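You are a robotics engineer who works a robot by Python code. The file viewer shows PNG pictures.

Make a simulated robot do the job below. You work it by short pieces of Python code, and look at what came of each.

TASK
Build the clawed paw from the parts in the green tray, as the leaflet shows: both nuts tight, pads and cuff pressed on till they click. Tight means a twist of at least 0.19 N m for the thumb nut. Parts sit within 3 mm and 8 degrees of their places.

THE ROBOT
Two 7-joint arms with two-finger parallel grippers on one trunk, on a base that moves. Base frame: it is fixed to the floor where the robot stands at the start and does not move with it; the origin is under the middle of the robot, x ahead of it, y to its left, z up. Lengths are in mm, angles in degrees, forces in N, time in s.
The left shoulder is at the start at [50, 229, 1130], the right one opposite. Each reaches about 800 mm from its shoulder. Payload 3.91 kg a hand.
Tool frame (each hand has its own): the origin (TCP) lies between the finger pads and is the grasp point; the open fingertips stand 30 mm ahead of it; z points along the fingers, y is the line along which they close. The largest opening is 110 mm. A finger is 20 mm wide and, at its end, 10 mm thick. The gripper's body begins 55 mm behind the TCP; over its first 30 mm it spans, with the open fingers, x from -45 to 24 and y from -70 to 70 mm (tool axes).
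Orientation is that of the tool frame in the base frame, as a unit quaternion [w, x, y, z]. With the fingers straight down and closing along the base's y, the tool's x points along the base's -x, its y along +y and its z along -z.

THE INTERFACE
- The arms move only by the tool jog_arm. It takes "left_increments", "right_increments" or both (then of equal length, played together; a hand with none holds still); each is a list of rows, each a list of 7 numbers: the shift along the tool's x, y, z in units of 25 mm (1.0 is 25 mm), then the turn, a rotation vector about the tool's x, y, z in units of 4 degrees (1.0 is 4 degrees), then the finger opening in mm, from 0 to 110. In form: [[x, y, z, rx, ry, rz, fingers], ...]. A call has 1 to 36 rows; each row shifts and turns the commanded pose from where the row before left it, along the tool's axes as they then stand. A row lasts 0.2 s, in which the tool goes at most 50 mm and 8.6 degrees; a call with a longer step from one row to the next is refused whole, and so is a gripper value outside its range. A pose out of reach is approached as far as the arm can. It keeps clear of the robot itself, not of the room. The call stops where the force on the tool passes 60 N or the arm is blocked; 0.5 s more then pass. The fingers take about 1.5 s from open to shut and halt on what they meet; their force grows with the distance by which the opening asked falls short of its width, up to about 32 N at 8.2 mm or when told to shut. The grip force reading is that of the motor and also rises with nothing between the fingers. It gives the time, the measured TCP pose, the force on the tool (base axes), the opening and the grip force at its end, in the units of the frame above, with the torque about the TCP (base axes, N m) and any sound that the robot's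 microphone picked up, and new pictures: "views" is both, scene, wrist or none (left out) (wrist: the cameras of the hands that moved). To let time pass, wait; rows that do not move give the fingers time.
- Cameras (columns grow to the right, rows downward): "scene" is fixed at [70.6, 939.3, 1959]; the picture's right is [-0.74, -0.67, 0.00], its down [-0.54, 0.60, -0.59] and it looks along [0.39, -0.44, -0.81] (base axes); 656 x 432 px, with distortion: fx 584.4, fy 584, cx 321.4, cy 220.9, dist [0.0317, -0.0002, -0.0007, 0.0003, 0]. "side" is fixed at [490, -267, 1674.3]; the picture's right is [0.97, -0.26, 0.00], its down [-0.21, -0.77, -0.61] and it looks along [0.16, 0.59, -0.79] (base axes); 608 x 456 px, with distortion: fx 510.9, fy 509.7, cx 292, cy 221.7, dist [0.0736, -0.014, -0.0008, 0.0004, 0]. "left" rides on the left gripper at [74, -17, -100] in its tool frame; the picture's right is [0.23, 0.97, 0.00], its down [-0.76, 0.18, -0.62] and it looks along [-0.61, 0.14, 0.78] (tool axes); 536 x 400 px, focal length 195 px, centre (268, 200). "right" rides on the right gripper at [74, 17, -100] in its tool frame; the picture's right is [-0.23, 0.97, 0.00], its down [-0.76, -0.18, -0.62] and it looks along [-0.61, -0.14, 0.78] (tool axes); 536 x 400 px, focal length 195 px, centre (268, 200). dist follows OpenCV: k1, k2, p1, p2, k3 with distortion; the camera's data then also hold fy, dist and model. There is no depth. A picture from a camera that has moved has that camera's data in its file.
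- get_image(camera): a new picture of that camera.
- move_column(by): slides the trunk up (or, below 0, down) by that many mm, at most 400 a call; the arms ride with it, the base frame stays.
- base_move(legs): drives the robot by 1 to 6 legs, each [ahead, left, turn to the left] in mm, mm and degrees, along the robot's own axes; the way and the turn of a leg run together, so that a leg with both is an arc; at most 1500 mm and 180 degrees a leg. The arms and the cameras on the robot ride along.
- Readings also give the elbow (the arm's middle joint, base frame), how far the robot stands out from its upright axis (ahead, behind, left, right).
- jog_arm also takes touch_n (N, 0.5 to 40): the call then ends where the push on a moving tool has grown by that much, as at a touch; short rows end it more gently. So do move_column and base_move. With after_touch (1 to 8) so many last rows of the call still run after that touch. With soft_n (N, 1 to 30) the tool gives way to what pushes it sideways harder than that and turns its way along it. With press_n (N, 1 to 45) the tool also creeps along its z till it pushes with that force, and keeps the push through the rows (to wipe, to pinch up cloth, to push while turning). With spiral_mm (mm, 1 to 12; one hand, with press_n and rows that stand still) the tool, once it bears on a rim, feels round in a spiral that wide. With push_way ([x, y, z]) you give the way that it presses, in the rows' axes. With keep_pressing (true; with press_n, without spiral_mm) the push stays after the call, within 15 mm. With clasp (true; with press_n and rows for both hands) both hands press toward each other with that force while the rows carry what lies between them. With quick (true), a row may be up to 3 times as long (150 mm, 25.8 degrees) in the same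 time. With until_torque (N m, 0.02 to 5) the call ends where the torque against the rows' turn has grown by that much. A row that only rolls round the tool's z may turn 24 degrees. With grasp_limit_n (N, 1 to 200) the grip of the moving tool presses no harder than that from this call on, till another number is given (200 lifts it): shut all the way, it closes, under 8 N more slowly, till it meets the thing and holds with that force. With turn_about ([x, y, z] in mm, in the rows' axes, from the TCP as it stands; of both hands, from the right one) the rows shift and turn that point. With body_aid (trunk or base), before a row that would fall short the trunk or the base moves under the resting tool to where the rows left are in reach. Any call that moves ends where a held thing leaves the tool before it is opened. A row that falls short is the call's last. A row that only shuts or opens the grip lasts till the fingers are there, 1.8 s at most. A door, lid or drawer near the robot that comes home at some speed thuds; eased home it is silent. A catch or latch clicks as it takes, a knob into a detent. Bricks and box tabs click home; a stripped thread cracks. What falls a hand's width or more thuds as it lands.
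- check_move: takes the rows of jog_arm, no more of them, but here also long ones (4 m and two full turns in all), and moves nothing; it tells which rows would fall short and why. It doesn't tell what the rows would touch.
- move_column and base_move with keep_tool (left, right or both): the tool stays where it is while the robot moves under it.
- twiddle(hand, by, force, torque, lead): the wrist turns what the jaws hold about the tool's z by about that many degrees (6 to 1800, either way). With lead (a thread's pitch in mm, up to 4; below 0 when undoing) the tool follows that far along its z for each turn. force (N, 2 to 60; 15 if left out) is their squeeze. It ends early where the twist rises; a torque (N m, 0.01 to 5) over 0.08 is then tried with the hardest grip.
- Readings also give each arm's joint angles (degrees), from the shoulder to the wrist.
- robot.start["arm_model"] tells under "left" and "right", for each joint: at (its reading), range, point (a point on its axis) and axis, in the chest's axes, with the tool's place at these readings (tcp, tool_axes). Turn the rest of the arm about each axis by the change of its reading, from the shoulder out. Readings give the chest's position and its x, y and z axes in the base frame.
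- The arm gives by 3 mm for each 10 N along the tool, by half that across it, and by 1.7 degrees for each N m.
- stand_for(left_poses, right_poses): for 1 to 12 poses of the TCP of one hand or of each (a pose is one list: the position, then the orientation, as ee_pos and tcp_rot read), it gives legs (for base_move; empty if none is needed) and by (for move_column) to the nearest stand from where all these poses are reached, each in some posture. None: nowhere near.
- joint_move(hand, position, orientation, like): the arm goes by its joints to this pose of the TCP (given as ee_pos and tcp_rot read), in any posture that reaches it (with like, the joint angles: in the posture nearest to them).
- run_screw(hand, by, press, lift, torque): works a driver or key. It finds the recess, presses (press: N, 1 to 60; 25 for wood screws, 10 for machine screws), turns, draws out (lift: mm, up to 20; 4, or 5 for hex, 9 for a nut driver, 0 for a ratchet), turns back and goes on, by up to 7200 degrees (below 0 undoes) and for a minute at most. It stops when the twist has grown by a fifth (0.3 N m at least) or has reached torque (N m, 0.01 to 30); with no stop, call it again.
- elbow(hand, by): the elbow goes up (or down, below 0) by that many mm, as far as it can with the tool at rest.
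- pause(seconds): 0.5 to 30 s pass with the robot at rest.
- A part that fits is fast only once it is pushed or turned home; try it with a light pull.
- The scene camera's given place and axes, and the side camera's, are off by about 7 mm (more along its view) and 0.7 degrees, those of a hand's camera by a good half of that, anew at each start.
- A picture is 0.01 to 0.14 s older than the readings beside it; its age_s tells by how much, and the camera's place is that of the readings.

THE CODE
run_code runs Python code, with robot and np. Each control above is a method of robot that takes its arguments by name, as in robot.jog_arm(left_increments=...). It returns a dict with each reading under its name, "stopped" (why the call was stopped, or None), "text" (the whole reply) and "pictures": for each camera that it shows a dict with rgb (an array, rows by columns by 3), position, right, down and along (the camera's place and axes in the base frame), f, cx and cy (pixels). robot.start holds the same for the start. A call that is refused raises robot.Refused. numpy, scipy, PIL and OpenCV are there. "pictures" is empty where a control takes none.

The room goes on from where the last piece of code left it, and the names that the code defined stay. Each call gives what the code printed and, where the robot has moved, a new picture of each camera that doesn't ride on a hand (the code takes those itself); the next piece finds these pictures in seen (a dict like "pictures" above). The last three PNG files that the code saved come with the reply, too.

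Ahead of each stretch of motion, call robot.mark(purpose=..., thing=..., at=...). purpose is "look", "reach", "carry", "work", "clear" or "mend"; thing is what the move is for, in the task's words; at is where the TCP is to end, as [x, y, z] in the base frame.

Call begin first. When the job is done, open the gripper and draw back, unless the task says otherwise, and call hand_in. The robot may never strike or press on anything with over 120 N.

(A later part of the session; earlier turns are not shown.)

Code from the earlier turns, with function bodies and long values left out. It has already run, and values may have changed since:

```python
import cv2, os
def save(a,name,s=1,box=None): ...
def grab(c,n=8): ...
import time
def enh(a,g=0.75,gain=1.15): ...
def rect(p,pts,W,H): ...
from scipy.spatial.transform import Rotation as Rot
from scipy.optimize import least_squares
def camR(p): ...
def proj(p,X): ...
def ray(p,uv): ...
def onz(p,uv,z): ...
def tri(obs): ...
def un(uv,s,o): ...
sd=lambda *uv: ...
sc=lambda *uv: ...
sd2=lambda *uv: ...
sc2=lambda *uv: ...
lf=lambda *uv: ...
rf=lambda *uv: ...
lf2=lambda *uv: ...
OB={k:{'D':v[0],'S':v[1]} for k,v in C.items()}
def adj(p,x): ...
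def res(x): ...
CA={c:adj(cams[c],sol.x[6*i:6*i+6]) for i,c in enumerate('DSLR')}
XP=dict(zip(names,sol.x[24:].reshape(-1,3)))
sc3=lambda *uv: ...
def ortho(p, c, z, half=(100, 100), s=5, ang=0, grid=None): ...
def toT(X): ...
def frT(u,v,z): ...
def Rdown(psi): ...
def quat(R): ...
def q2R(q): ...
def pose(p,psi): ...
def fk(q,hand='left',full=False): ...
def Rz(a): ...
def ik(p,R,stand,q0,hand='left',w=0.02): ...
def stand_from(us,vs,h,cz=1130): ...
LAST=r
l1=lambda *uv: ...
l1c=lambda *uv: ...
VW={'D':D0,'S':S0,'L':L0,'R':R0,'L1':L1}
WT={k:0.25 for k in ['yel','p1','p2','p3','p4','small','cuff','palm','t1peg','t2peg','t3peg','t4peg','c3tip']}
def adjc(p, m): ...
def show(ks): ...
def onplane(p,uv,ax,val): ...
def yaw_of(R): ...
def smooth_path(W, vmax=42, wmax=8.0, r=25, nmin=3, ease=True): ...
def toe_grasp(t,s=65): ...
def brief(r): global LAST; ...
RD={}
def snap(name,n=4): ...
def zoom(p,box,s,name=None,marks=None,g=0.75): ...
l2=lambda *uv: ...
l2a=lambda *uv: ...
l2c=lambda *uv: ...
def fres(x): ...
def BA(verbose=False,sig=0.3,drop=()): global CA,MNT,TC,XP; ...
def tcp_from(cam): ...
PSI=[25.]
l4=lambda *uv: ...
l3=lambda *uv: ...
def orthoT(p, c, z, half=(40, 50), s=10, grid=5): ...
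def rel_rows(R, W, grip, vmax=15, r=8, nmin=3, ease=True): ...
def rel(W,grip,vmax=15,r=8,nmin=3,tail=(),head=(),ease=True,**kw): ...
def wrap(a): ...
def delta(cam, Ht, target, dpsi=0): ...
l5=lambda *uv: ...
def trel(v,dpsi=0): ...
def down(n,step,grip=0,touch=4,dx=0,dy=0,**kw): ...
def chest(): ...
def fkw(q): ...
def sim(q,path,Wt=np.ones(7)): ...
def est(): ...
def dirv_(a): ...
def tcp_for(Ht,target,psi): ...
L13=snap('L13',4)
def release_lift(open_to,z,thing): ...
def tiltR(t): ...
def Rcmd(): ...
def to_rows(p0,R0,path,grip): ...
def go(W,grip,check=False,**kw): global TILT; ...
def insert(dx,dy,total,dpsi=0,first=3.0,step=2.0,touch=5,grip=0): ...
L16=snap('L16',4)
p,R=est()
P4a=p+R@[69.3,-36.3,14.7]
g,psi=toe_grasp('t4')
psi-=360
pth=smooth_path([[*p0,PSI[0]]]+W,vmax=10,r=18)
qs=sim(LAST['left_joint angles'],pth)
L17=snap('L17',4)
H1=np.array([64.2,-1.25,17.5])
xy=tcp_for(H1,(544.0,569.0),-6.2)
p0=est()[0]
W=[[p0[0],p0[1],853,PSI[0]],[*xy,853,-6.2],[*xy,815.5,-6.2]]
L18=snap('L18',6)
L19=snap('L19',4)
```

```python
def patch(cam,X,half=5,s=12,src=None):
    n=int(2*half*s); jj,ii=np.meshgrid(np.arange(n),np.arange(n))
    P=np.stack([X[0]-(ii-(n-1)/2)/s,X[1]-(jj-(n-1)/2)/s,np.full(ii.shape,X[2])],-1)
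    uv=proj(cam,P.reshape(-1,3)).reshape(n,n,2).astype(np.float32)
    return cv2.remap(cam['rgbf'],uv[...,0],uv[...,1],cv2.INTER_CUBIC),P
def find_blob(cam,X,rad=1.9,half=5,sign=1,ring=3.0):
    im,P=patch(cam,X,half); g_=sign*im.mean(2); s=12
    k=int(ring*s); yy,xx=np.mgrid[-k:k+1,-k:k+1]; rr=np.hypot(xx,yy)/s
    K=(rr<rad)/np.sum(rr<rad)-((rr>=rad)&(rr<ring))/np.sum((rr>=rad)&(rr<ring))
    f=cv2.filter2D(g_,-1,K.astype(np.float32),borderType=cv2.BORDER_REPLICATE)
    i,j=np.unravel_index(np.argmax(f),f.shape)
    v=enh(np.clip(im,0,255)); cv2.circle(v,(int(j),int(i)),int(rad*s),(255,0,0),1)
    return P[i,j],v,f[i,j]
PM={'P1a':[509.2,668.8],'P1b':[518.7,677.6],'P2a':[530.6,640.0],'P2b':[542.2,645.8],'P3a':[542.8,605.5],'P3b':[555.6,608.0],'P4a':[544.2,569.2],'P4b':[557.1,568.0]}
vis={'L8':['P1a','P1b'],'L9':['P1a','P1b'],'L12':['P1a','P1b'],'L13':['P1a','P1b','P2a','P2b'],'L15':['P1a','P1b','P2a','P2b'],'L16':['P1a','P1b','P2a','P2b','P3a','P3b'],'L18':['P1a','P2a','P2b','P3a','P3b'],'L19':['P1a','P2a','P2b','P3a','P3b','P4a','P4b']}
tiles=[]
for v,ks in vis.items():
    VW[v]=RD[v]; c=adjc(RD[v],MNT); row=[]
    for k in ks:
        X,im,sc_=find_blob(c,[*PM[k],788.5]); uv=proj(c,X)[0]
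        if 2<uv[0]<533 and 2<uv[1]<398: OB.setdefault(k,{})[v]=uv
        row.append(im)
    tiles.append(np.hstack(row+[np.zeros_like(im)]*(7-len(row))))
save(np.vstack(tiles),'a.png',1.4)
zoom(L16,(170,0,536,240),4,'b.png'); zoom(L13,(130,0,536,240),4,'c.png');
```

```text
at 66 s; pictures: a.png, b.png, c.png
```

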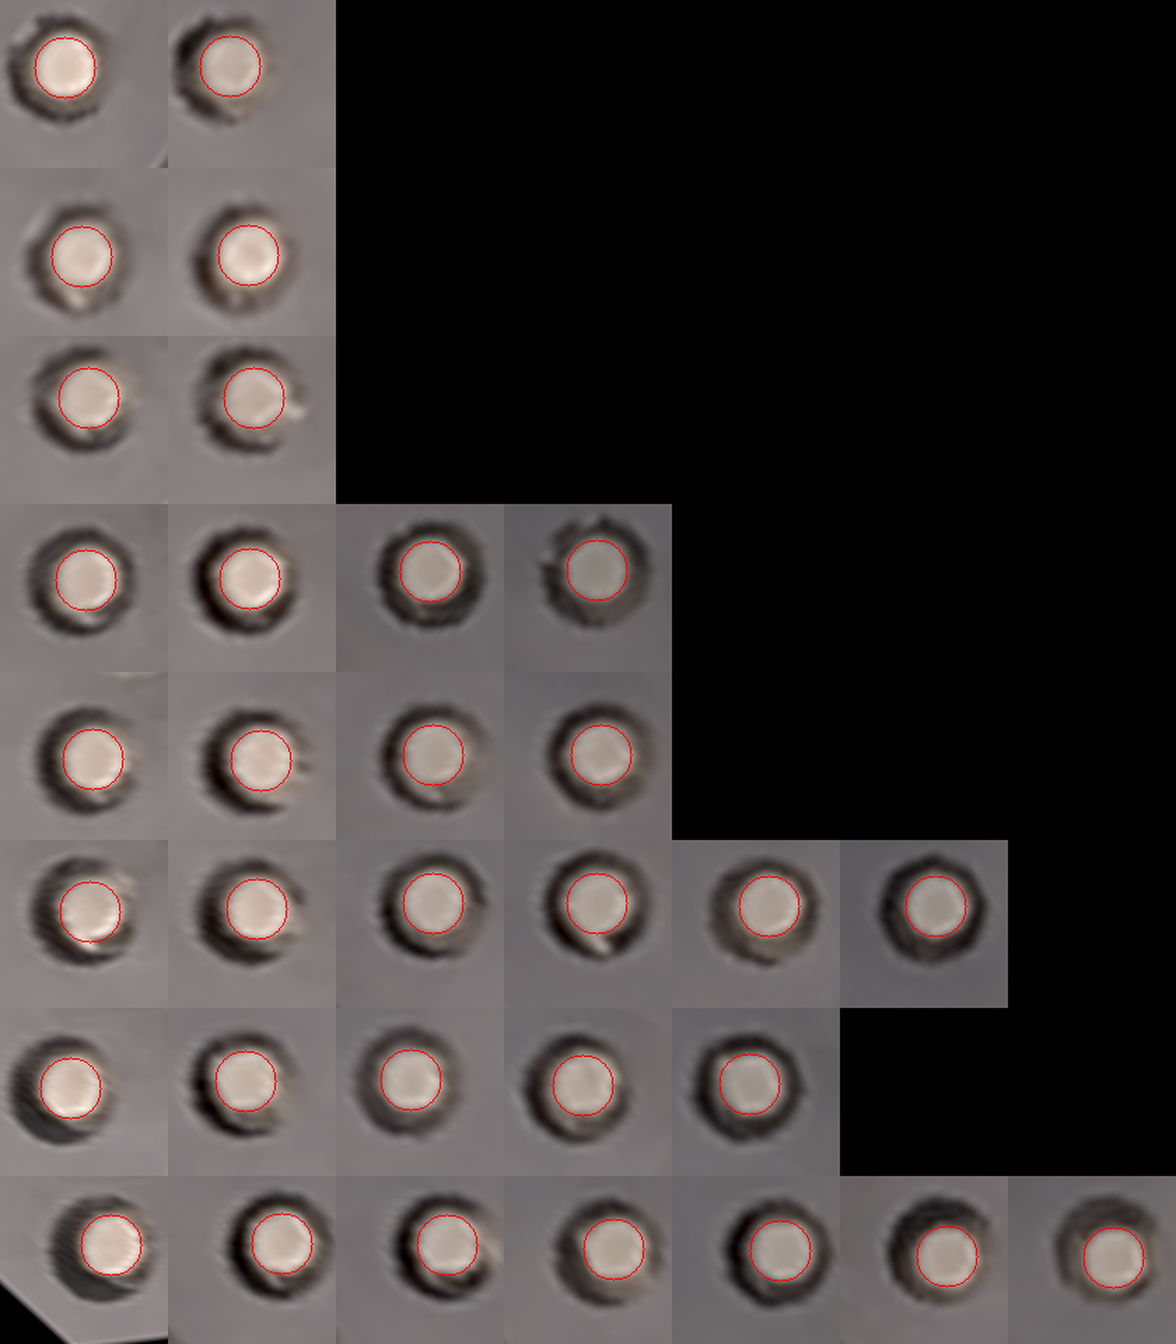

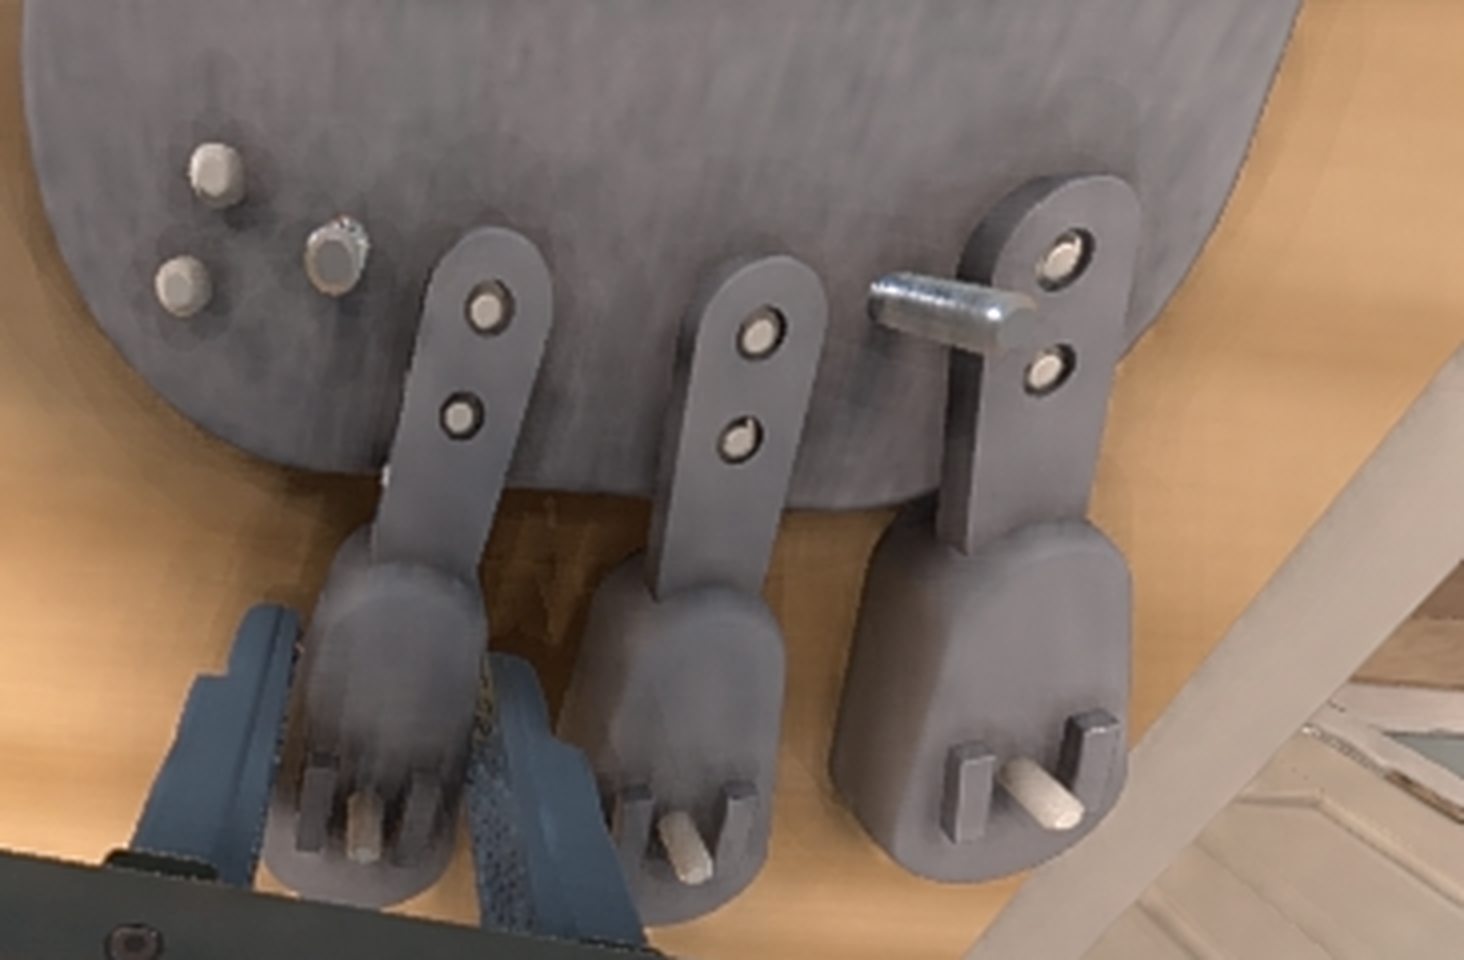

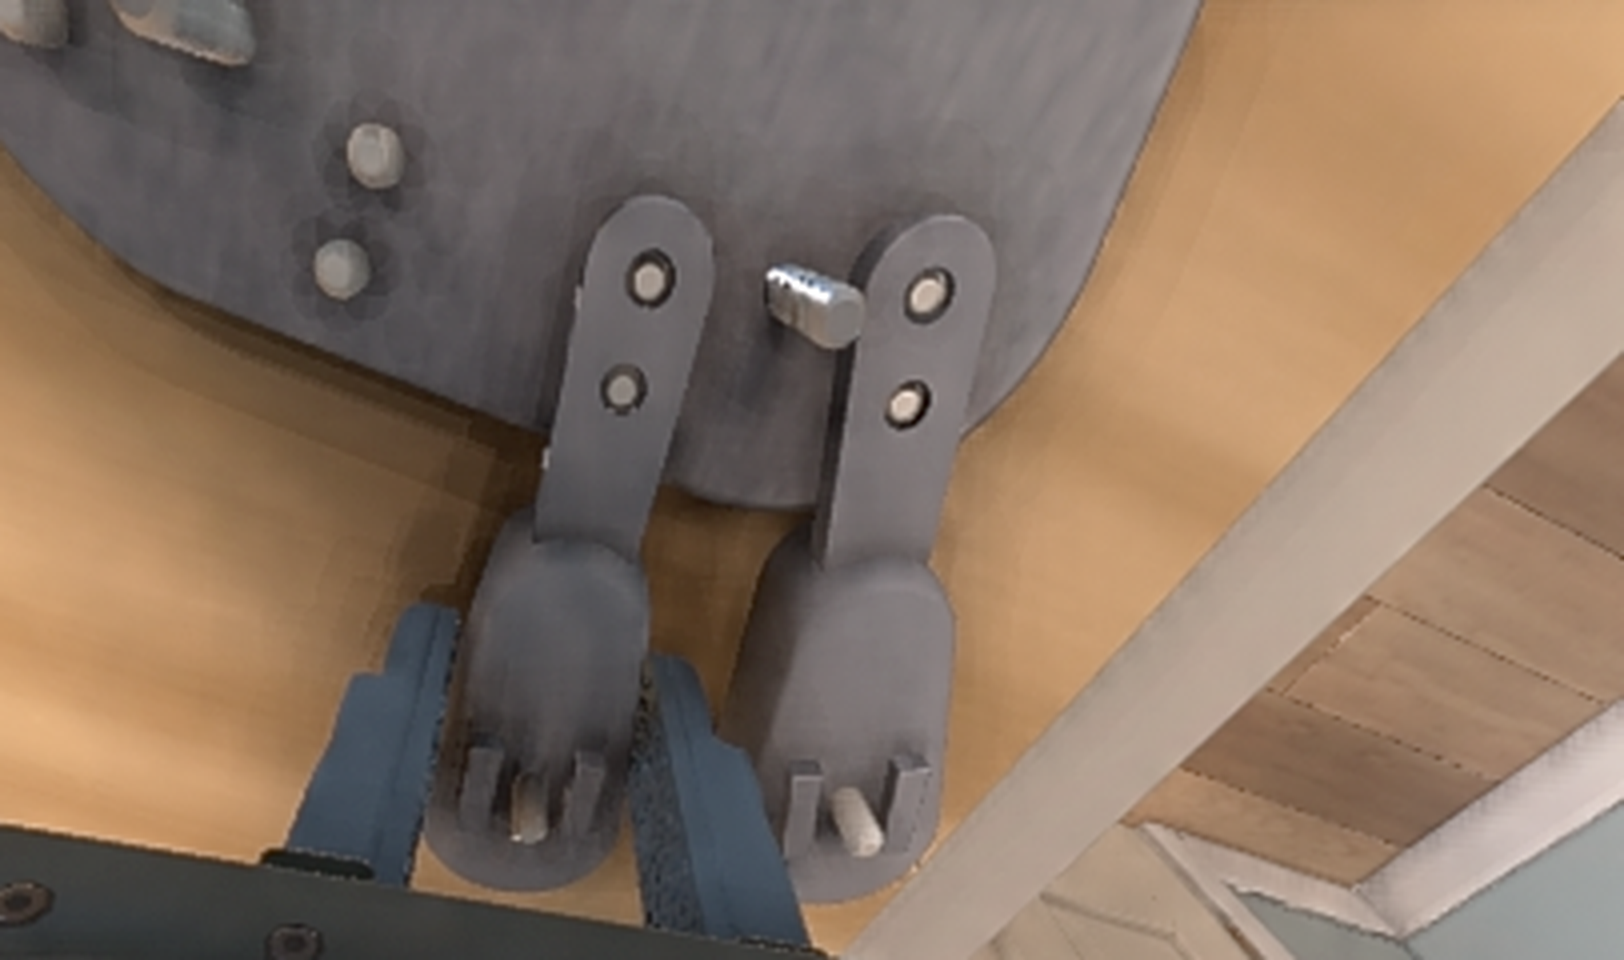

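```python
l16=lambda *uv: un(uv,4,(170,0)); l13=lambda *uv: un(uv,4,(130,0)); l19=lambda *uv: un(uv,6,(270,0))
for k in ['P1a','P1b']: OB[k].pop('L5',None)
OB['P2a']['L5']=l5(328,297)
OB['SL']={'L5':l5(673,505),'L13':l13(843,319),'L16':l16(1020,325),'L19':l19(1490,258)}
OB['SR']={'L16':l16(333,263),'L19':l19(363,513),'L2':l2c(733,632)}; WT[('SR','L2')]=0.4
OB['G1']={'L13':l13(868,843),'L16':l16(1068,815)}
OB['G2']={'L13':l13(528,832),'L16':l16(696,872),'L19':l19(975,1208)}
OB['G3']={'L16':l16(362,850),'L19':l19(442,1283)}
OB['P3a']['L13']=l13(371,153); OB['P3b']['L13']=l13(336,270); OB['P4a']['L16']=l16(211,173); OB['P4b']['L16']=l16(178,287)
for k in ['G1','G2','G3']: WT[k]=0.5
for k in ['stR','stL','stRb']: OB.pop(k,None)
t=time.time(); BA(); print(time.time()-t)
ks=['P1a','P1b','P2a','P2b','P3a','P3b','P4a','P4b','SL','SR','G1','G2','G3']; show(ks)
d=(XP['P1a']+XP['P1b']+XP['P2a']+XP['P2b']+XP['SL'])-(XP['P4a']+XP['P4b']+XP['P3a']+XP['P3b']+XP['SR']); PA=np.degrees(np.arctan2(d[1],d[0]))-90; PO=(XP['SL']+XP['SR'])/2
print(PA,PO)
def toP(X): d=np.array(X,float)-PO; return np.stack([d@dirv_(PA),d@dirv_(PA+90),np.array(X,float)[...,2]],-1)
def frP(a,b,z): return np.r_[(PO+a*dirv_(PA)+b*dirv_(PA+90))[:2],z]
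for k in ks+['pL','pM','pR','smL','smR','cuffL','cuffR']: print(k,toP(XP[k]))
d=XP['barh2']-XP['barh1']; BANG=np.degrees(np.arctan2(d[1],d[0])); BC=(XP['barh1']+XP['barh2'])/2; print(np.linalg.norm(d),BANG,BC)
save(np.hstack([ortho(CA[v],BC,BC[2],(40,85),6,BANG,10) for v in ['L1','D','S']]),'a.png')
```

```text
cost 57.7 cam in tool [  73.64  -15.33 -103.53] [-0.03  0.   -0.06]
25.328139305114746
P1a [509.42 668.9  788.28] {'L4': 0.02, 'L8': 0.03, 'L9': 0.06, 'L12': 0.1, 'L13': 0.13, 'L15': 0.08, 'L16': 0.22, 'L18': 0.02, 'L19': 0.19}
P1b [519.   677.78 788.39] {'L4': 0.2, 'L8': 0.13, 'L9': 0.01, 'L12': 0.04, 'L13': 0.26, 'L15': 0.21, 'L16': 0.18}
P2a [531.21 639.47 788.79] {'L13': 0.33, 'L15': 0.17, 'L16': 0.1, 'L18': 0.04, 'L19': 0.17, 'L5': 0.26}
P2b [542.82 645.59 788.45] {'L4': 0.11, 'L5': 0.25, 'L13': 0.25, 'L15': 0.12, 'L16': 0.1, 'L18': 0.08, 'L19': 0.16}
P3a [543.1  605.   788.86] {'L16': 0.24, 'L18': 0.07, 'L19': 0.06, 'L13': 0.2}
P3b [555.89 607.54 788.99] {'L16': 0.14, 'L18': 0.02, 'L19': 0.08, 'L13': 0.07}
P4a [543.98 568.61 789.64] {'L19': 0.17, 'L16': 0.16}
P4b [556.87 567.59 788.73] {'L19': 0.28, 'L16': 0.25}
SL [520.18 655.85 809.58] {'L5': 0.58, 'L13': 0.51, 'L16': 0.55, 'L19': 0.26}
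SR [544.47 585.67 808.88] {'L16': 0.46, 'L19': 0.64, 'L2': 0.74}
G1 [566.36 722.91 808.42] {'L13': 0.11, 'L16': 0.1}
G2 [601.27 675.03 808.91] {'L13': 0.39, 'L16': 0.38, 'L19': 0.26}
G3 [618.03 618.91 810.9 ] {'L16': 0.22, 'L19': 0.23}
19.010161367162993 [532.32 620.76 809.23]
P1a [ -5.97  52.98 788.28]
P1b [  5.98  58.25 788.39]
P2a [  5.04  18.05 788.79]
P2b [ 18.01  20.06 788.45]
P3a [  5.06 -18.41 788.86]
P3b [ 17.98 -20.18 788.99]
P4a [ -5.97 -53.1  789.64]
P4b [  5.89 -58.27 788.73]
SL [ -0.05  37.13 809.58]
SR [  0.05 -37.13 808.88]
G1 [ 65.46  85.49 808.42]
G2 [ 82.87  28.85 808.91]
G3 [ 80.43 -29.67 810.9 ]
pL [-58.23  27.33 786.76]
pM [-57.83  -0.47 785.15]
pR [-58.46 -28.88 785.92]
smL [-99.78   7.76 786.97]
smR [-99.67  -8.54 786.65]
cuffL [-134.09   21.79  786.42]
cuffR [-134.44  -23.13  786.2 ]
74.12910977754342 25.270711485165073 [659.99 338.38 774.19]
at 66 s; pictures: a.png
```

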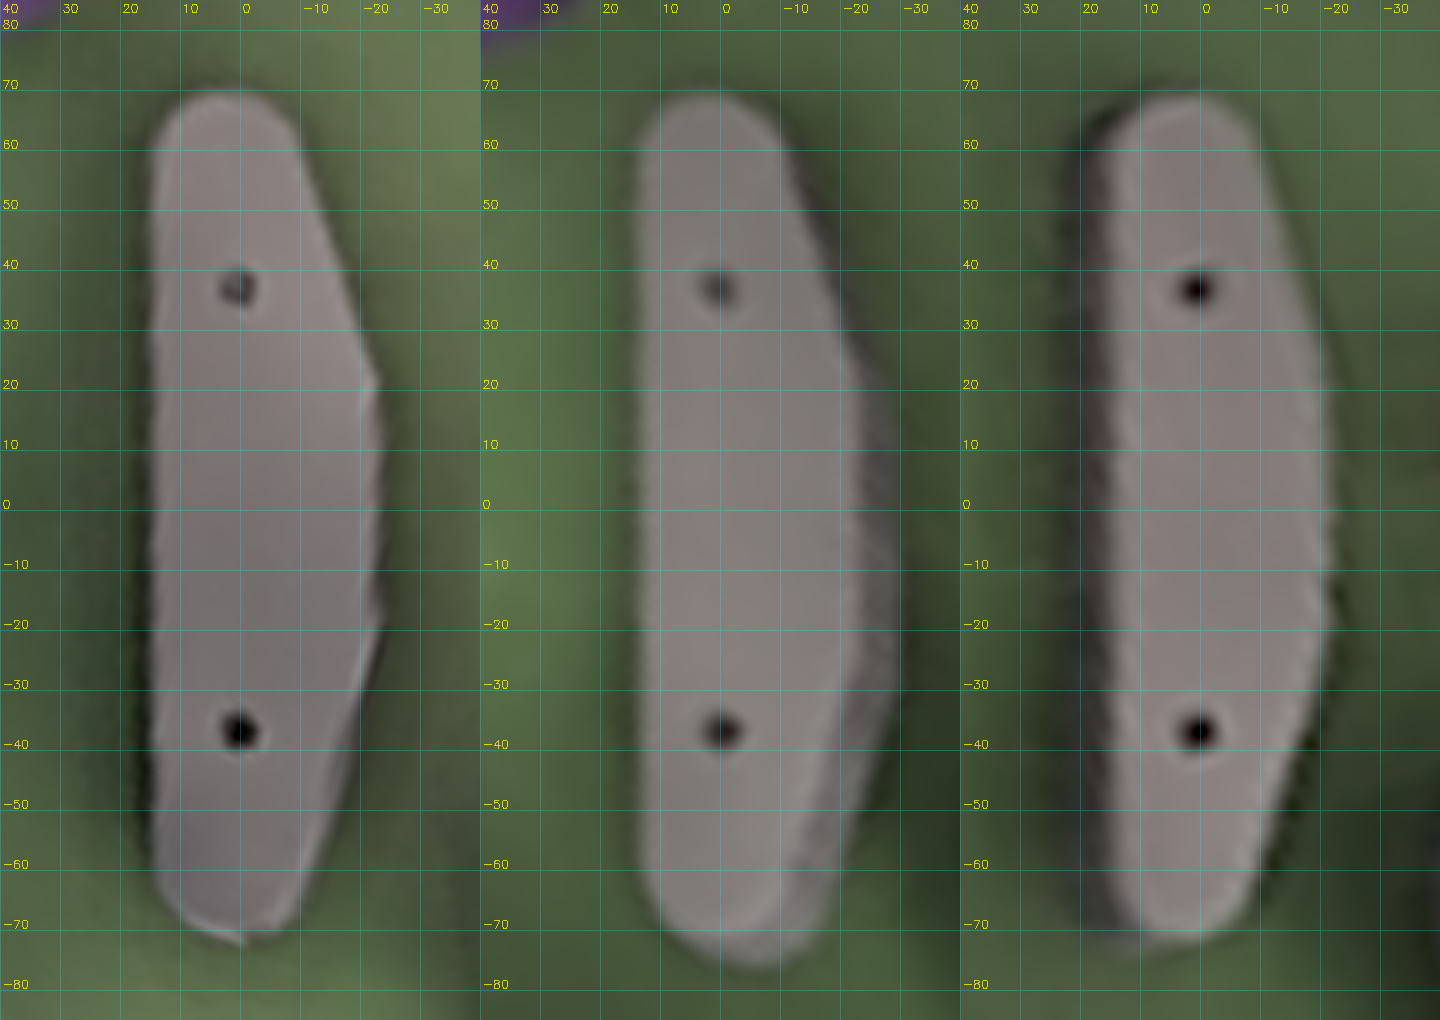

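```python
g=BC+4*dirv_(BANG-90); psi=BANG
release_lift(44,854,'fourth toe')
p0=est()[0]
W=[[p0[0],p0[1],856,PSI[0]],[g[0],g[1],852,psi],[g[0],g[1],795.5,psi]]
rows=go(W,44,check=True,r=18,vmax=36)
robot.mark(purpose='reach',thing='knuckle bar',at=[float(g[0]),float(g[1]),795.5])
r=go(W,lambda n:[44]*4+[54]*(n-4),r=18,vmax=36,tail=[[0,0,0,0,0,0,0]])
L20=snap('L20',4); print(est()[0],tcp_from(adjc(L20,MNT))[0],g)
save(orthoT(L20,(15,0),est()[0][2]-774.2,(35,65),10),'a.png'); save(enh(L20['rgb']),'b.png',2)
```

```text
t 66.6 p [610.2, 562.6, 808.3] psi -6.07 tilt [0. 0.] F [0.0, 0.1, 0.1] T [-0.03, 0.01, 0.01] w 44.6 gf 0.0 q [22.9, 106.5, -66.1, 98.0, 103.4, -47.1, -5.4] el [387.1, 546.0, 1197.0] cz 1130.3 | stop: None | left joints allow a turn about the tool's z of: [160.0, -180.0]
12 every row is in reach
t 70.1 p [660.1, 333.5, 796.0] psi 25.07 tilt [-0.05  0.22] F [0.1, 0.2, -0.7] T [0.03, 0.02, 0.0] w 36.5 gf 32.2 q [19.3, 77.2, -40.9, 117.5, 69.0, -77.7, 71.8] el [445.9, 533.9, 1056.5] cz 1130.3 | stop: None | left joints allow a turn about the tool's z of: [240.0, -100.0]
L20 cam in tool [  74.8   -15.03 -100.72]
[659.83 333.72 795.67] [658.14 334.99 796.78] [661.7  334.76 774.19]
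at 70 s; pictures: scene, side, a.png, b.png
```

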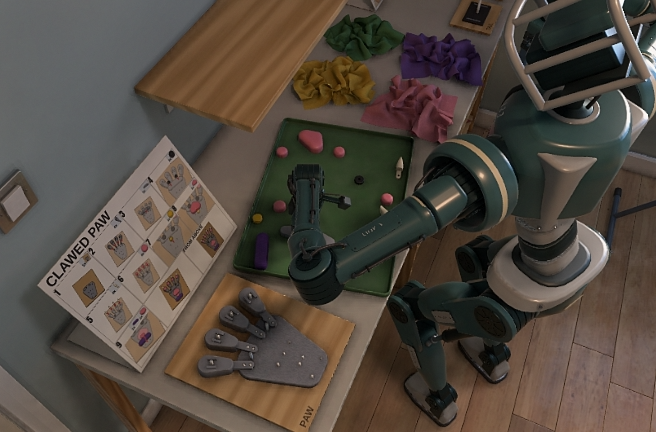

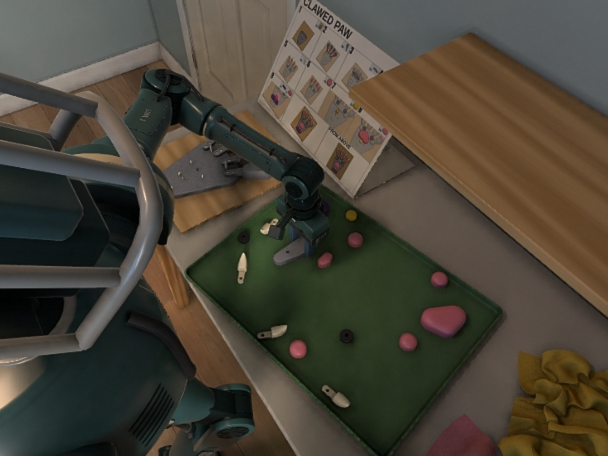

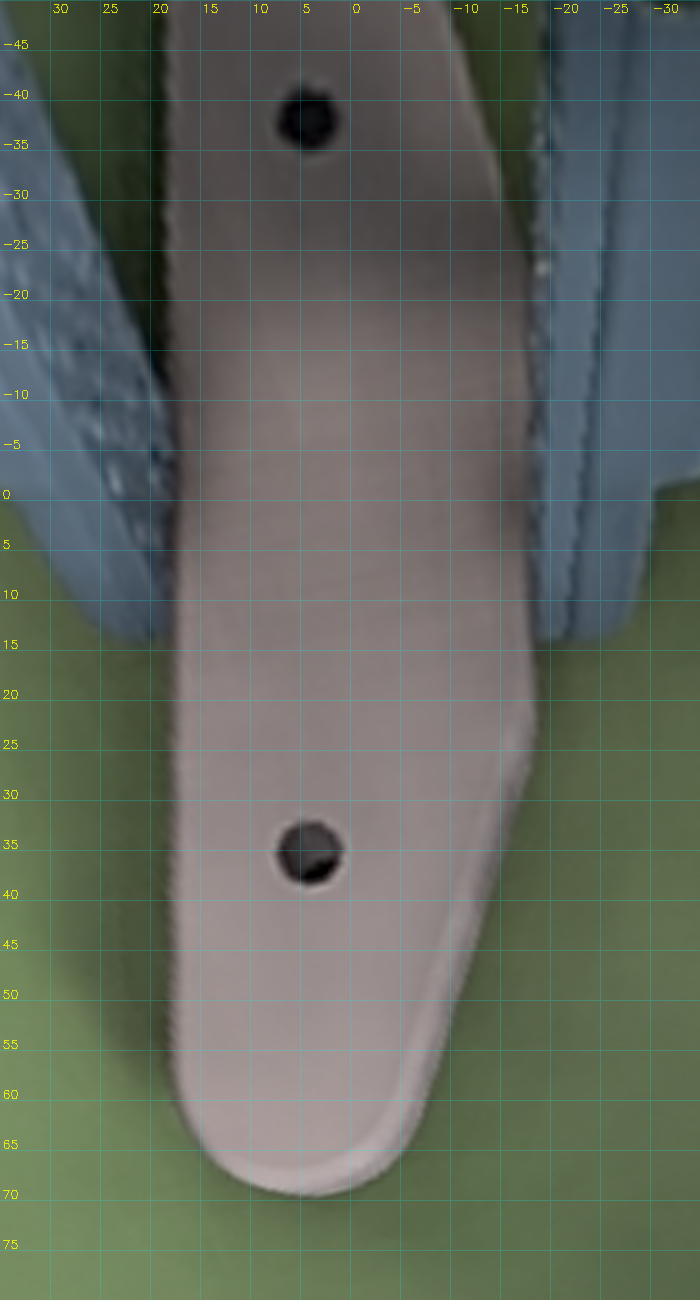

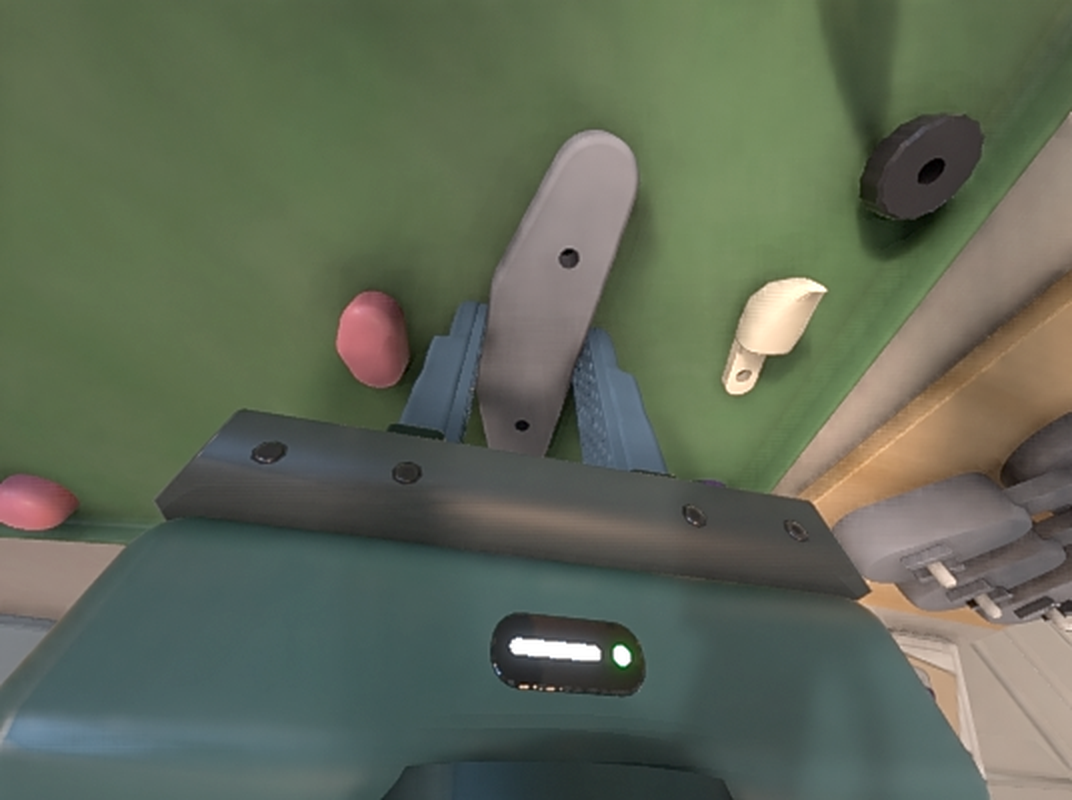

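```python
BH=np.array([-2.15,4.4,22.8]); psi=PA+90-0.15
xy=tcp_for(BH,frP(-28,0,0),psi); p0=est()[0]
W=[[p0[0],p0[1],862,PSI[0]],[*xy,862,psi],[*xy,852,psi]]
W=[[p0[0],p0[1],858,PSI[0]],[*xy,853,psi]]
go(W,0,check=True,r=25,vmax=36)
robot.mark(purpose='carry',thing='knuckle bar',at=[*map(float,tcp_for(BH,PO,psi)),824])
r=go(W,0,r=25,vmax=36)
L21=snap('L21',6); print(est()[0],tcp_from(adjc(L21,MNT))[0],xy)
save(enh(L21['rgb']),'a.png',3)
```

```text
14 every row is in reach
t 73.5 p [511.4, 611.6, 852.5] psi 108.80 tilt [-0.04 -0.25] F [1.0, 0.5, 0.1] T [0.01, 0.03, 0.0] w 36.5 gf 32.3 q [27.1, 123.5, -82.5, 103.5, 120.5, -39.4, 86.9] el [334.8, 521.1, 1269.4] cz 1130.3 | stop: None | left joints allow a turn about the tool's z of: [270.0, -110.0]
L21 cam in tool [  73.66  -17.63 -101.05]
[511.46 611.66 852.55] [511.78 611.62 853.52] [510.71 611.03]
at 73 s; pictures: scene, side, a.png
```

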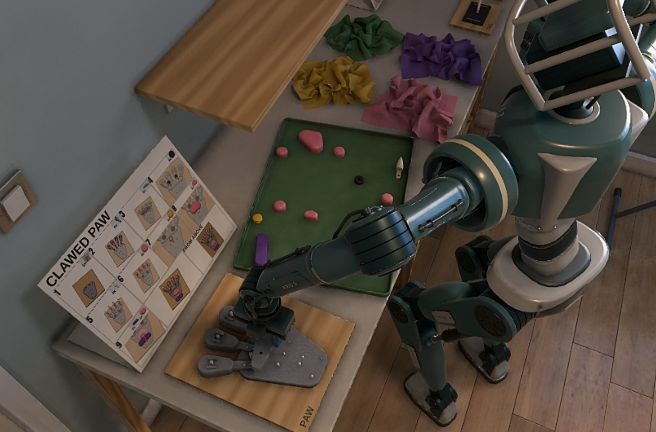

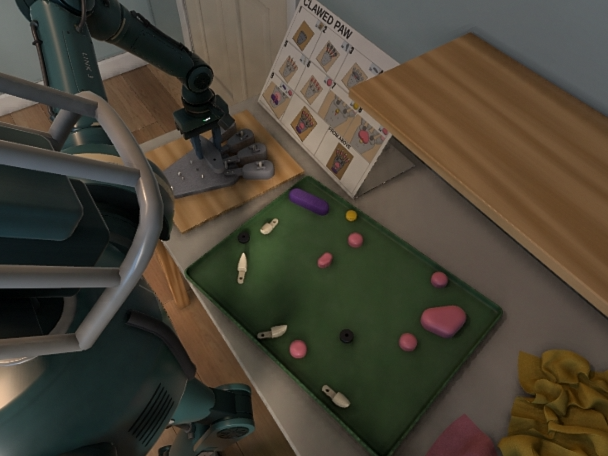

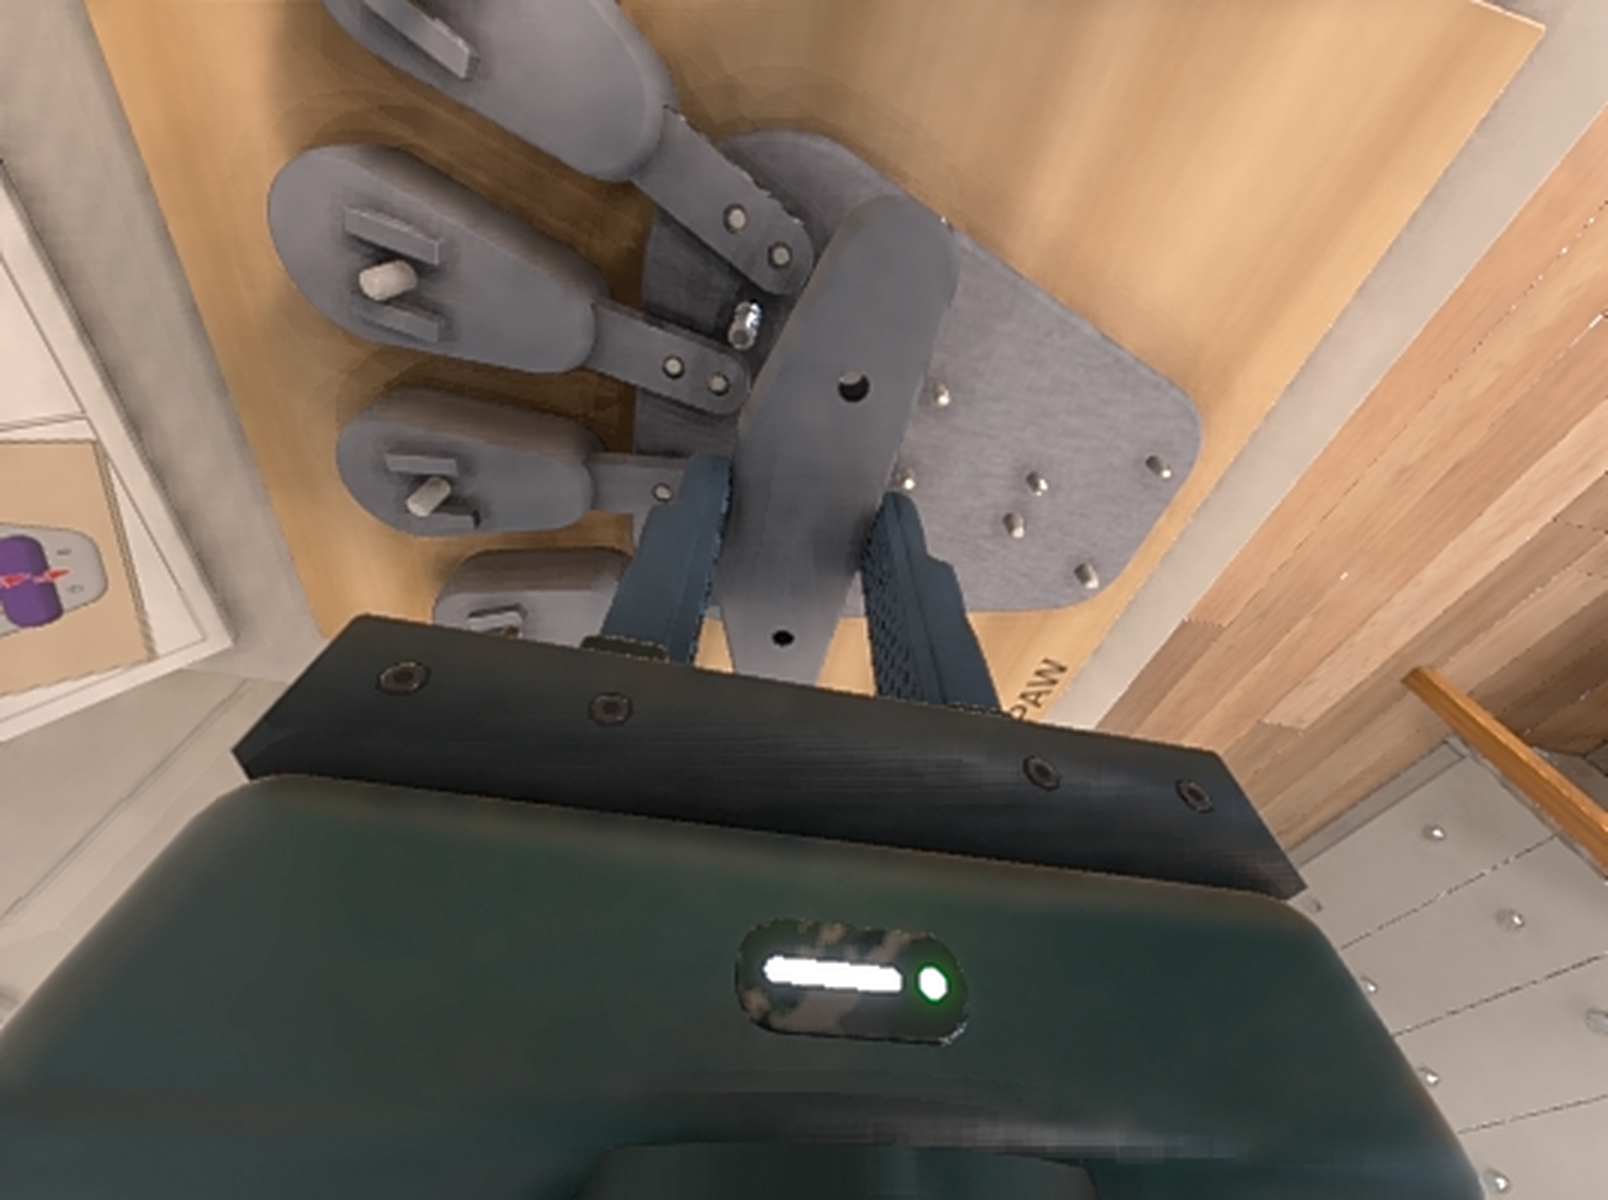

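```python
MAP={'P1a':frP(-6,53.05,788.7),'P1b':frP(5.9,58.3,788.7),'P2a':frP(5.05,18.2,788.7),'P2b':frP(17.95,20.1,788.7),'P3a':frP(5.05,-18.2,788.7),'P3b':frP(17.95,-20.1,788.7),'P4a':frP(-6,-53.05,788.7),'P4b':frP(5.9,-58.3,788.7),'SL':frP(0,37.1,809.3),'SR':frP(0,-37.1,809.3)}
def prior_cam(p):
    # camera pose from the mean of its own reading, the TCP reading and the joint angles
    global LAST
    keep=LAST; LAST=p['read']; pe,Re=est(); LAST=keep
    c=adjc(p,MNT); pc,Rc_=tcp_from(c)
    P=(2*pe+pc)/3; R=Rot.from_matrix([Re,Re,Rc_]).mean().as_matrix()
    q=dict(c); q['position']=P+R@TC['position']; q['right'],q['down'],q['along']=camR(TC)@R.T
    return q
def locate(p,obs,sig=0.25,sp=0.7,sr=0.08):
    c=prior_cam(p); ks=list(obs); X=np.array([MAP[k] for k in ks]); uv=np.array([obs[k] for k in ks])
    f=lambda x: np.r_[((proj(adj(c,x),X)-uv)/sig).ravel(),x[:3]/sp,x[3:]/np.radians(sr)]
    s=least_squares(f,np.zeros(6),x_scale=[1,1,1,.002,.002,.002],loss='soft_l1',f_scale=2); q=adj(c,s.x)
    print('shift',s.x[:3],np.degrees(s.x[3:]),{k:round(float(e),2) for k,e in zip(ks,np.linalg.norm(proj(q,X)-uv,axis=1))})
    return q
c=prior_cam(L21); obs={}
for k in ['P4a','P4b','P3a','P3b','P2b']: obs[k]=proj(c,find_blob(c,MAP[k])[0])[0]
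c21=locate(L21,obs); 
for k in obs: OB[k]['L21']=obs[k]
VW['L21']=L21
zoom(L21,(285,115,405,210),12,'a.png'); zoom(L21,(100,55,300,185),8,'b.png',marks=proj(c21,[MAP['SR'],XP['G3'],XP['G2']]))
print(onplane(TC,[un((853,387),3,(0,0)),un((783,638),3,(0,0))],2,22.8))
```

```text
shift [ 1.23 -1.11  0.27] [-0.02 -0.04 -0.05] {'P4a': 0.12, 'P4b': 0.13, 'P3a': 0.04, 'P3b': 0.1, 'P2b': 0.28}
[[ 35.04   4.08  22.8 ]
 [-39.01   4.33  22.8 ]]
at 73 s; pictures: a.png, b.png
```

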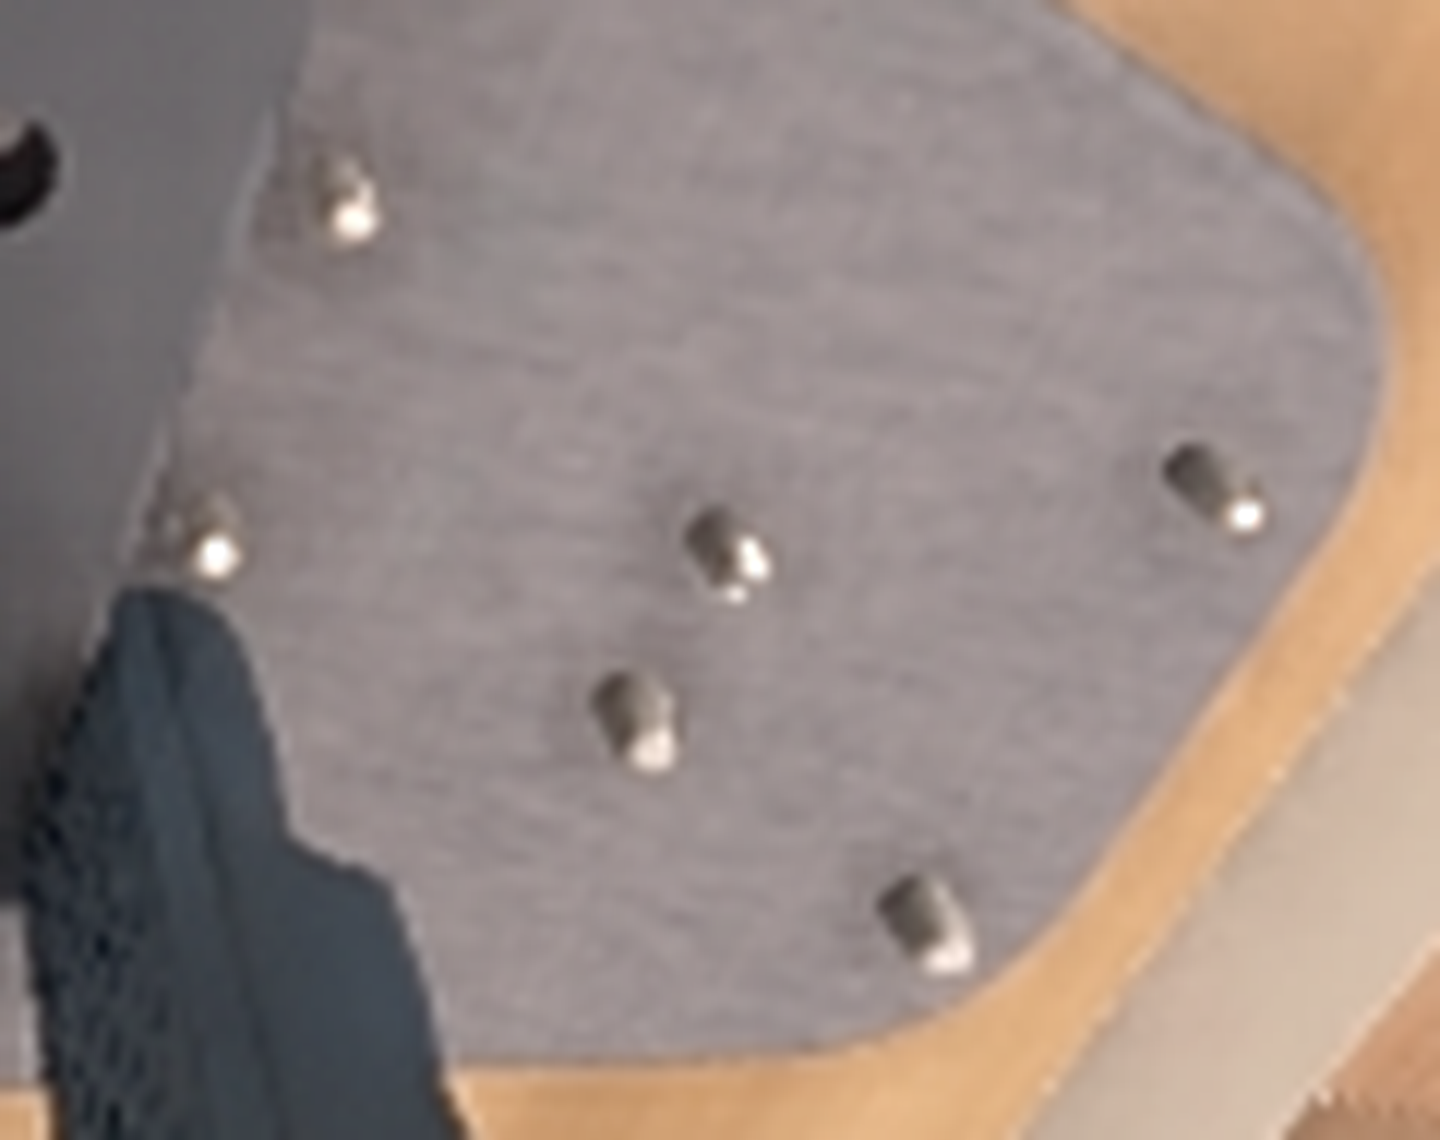

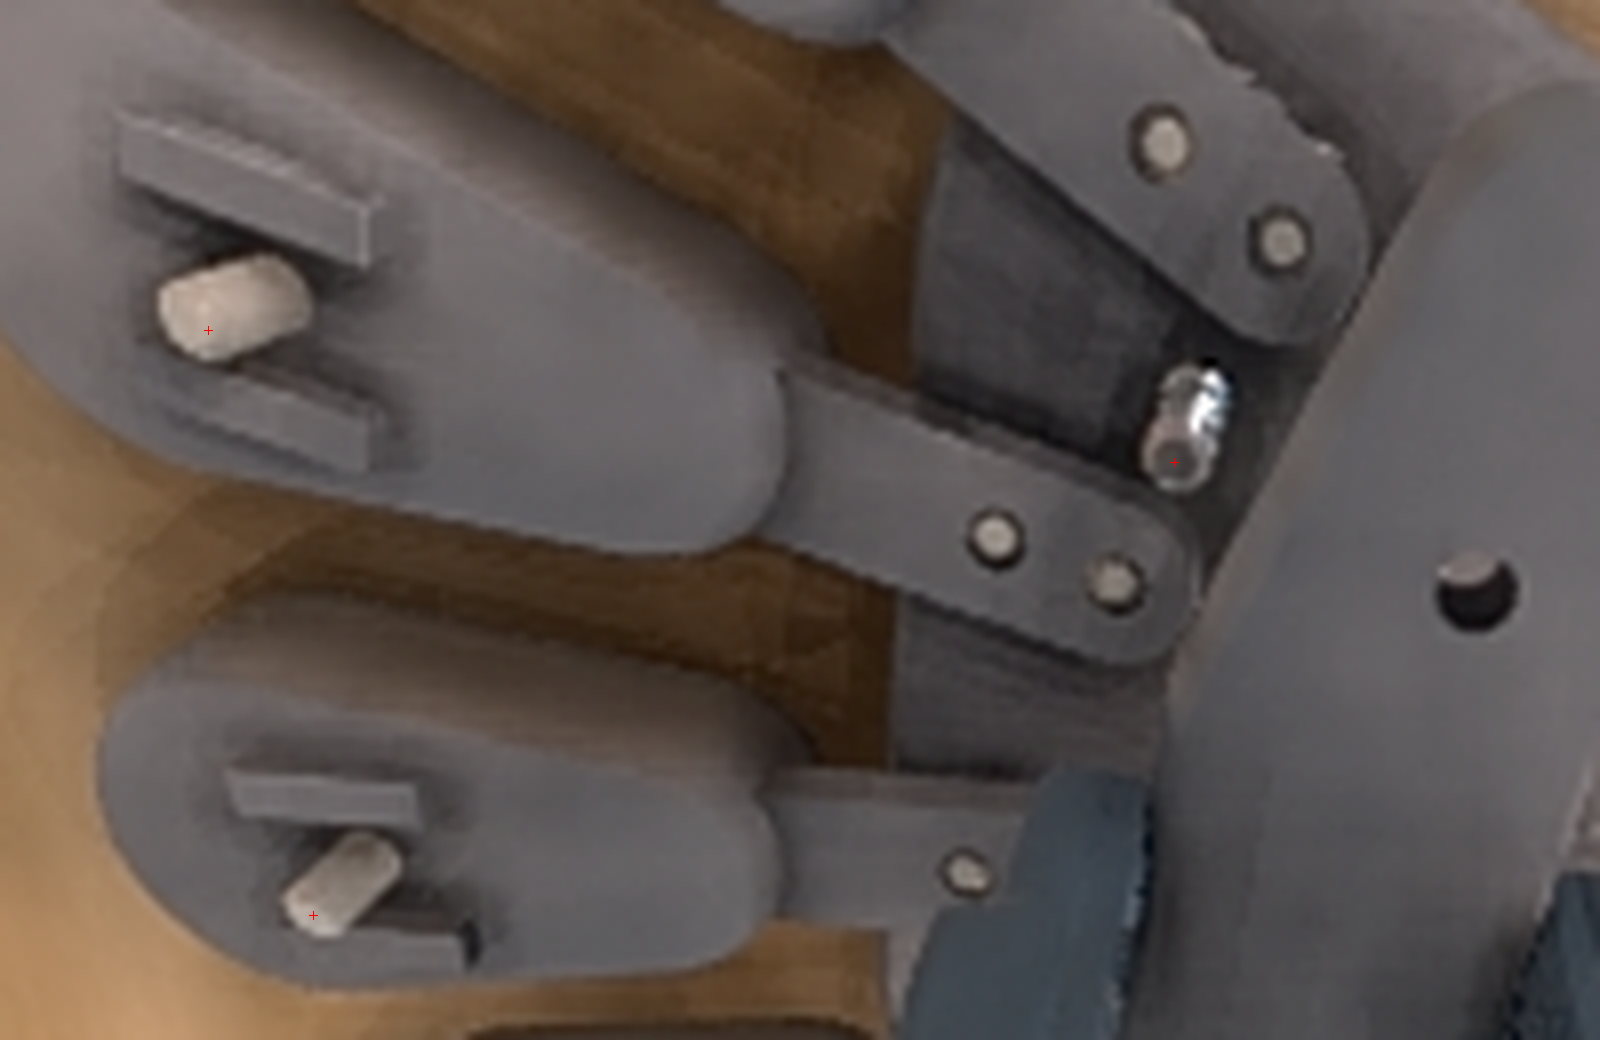

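```python
l21=lambda *uv: un(uv,12,(285,115)); l21b=lambda *uv: un(uv,8,(100,55))
TIP={'TpR':l21(353,219),'TpM':l21(216,555),'TsR':l21(744,575),'TsL':l21(654,750),'TcR':l21(1245,514),'TcL':l21(948,955)}
for k,v in TIP.items(): OB[k]={'L21':v}; MAP[k]=onz(c21,v,789.5)[0]; print(k,toP(MAP[k]))
OB['G3']['L21']=l21b(185,325); OB['G2']['L21']=l21b(310,917); OB['SR']['L21']=l21b(1175,460)
for k in ['G2','G3']: MAP[k]=onz(c21,OB[k]['L21'],809.3)[0]; print(k,toP(MAP[k]))
BH=np.array([-2.0,4.2,22.8])
p,R=tcp_from(c21); dpsi=wrap(PA+90-0.19-yaw_of(R)); d=delta(c21,BH,[PO[0],PO[1],809.3+12+4.5],dpsi); print(d,dpsi)
r=rel([[*d,dpsi]],0,vmax=12)
L22=snap('L22',6); c=prior_cam(L22)
zoom(L22,(40,30,460,230),4,'a.png',marks=proj(c,[MAP[k] for k in ['G2','G3','TpR','TpM','TsR','TsL','TcR','TcL','P3b','P4b']]))
zoom(L22,(270,105,450,225),9,'b.png'); zoom(L22,(130,70,290,190),10,'c.png');
```

```text
TpR [-58.41 -28.45 789.5 ]
TpM [-57.62  -1.1  789.5 ]
TsR [-98.95  -8.8  789.5 ]
TsL [-99.18   7.71 789.5 ]
TcR [-134.52  -22.36  789.5 ]
TcL [-134.2    21.53  789.5 ]
G2 [ 82.97  28.96 809.3 ]
G3 [ 83.22 -29.15 809.3 ]
[24.02  9.8  -4.49] 0.0522285971221379
t 74.7 p [535.2, 621.3, 847.8] psi 108.64 tilt [ 0.05 -0.32] F [0.0, -0.3, 0.2] T [0.01, 0.01, 0.03] w 36.5 gf 32.6 q [26.3, 119.5, -79.1, 98.4, 120.3, -42.4, 87.5] el [346.7, 529.7, 1254.3] cz 1130.3 | stop: None | left joints allow a turn about the tool's z of: [260.0, -110.0]
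L22 cam in tool [ 74.9  -16.93 -99.6 ]
at 75 s; pictures: scene, side, a.png, b.png, c.png
```

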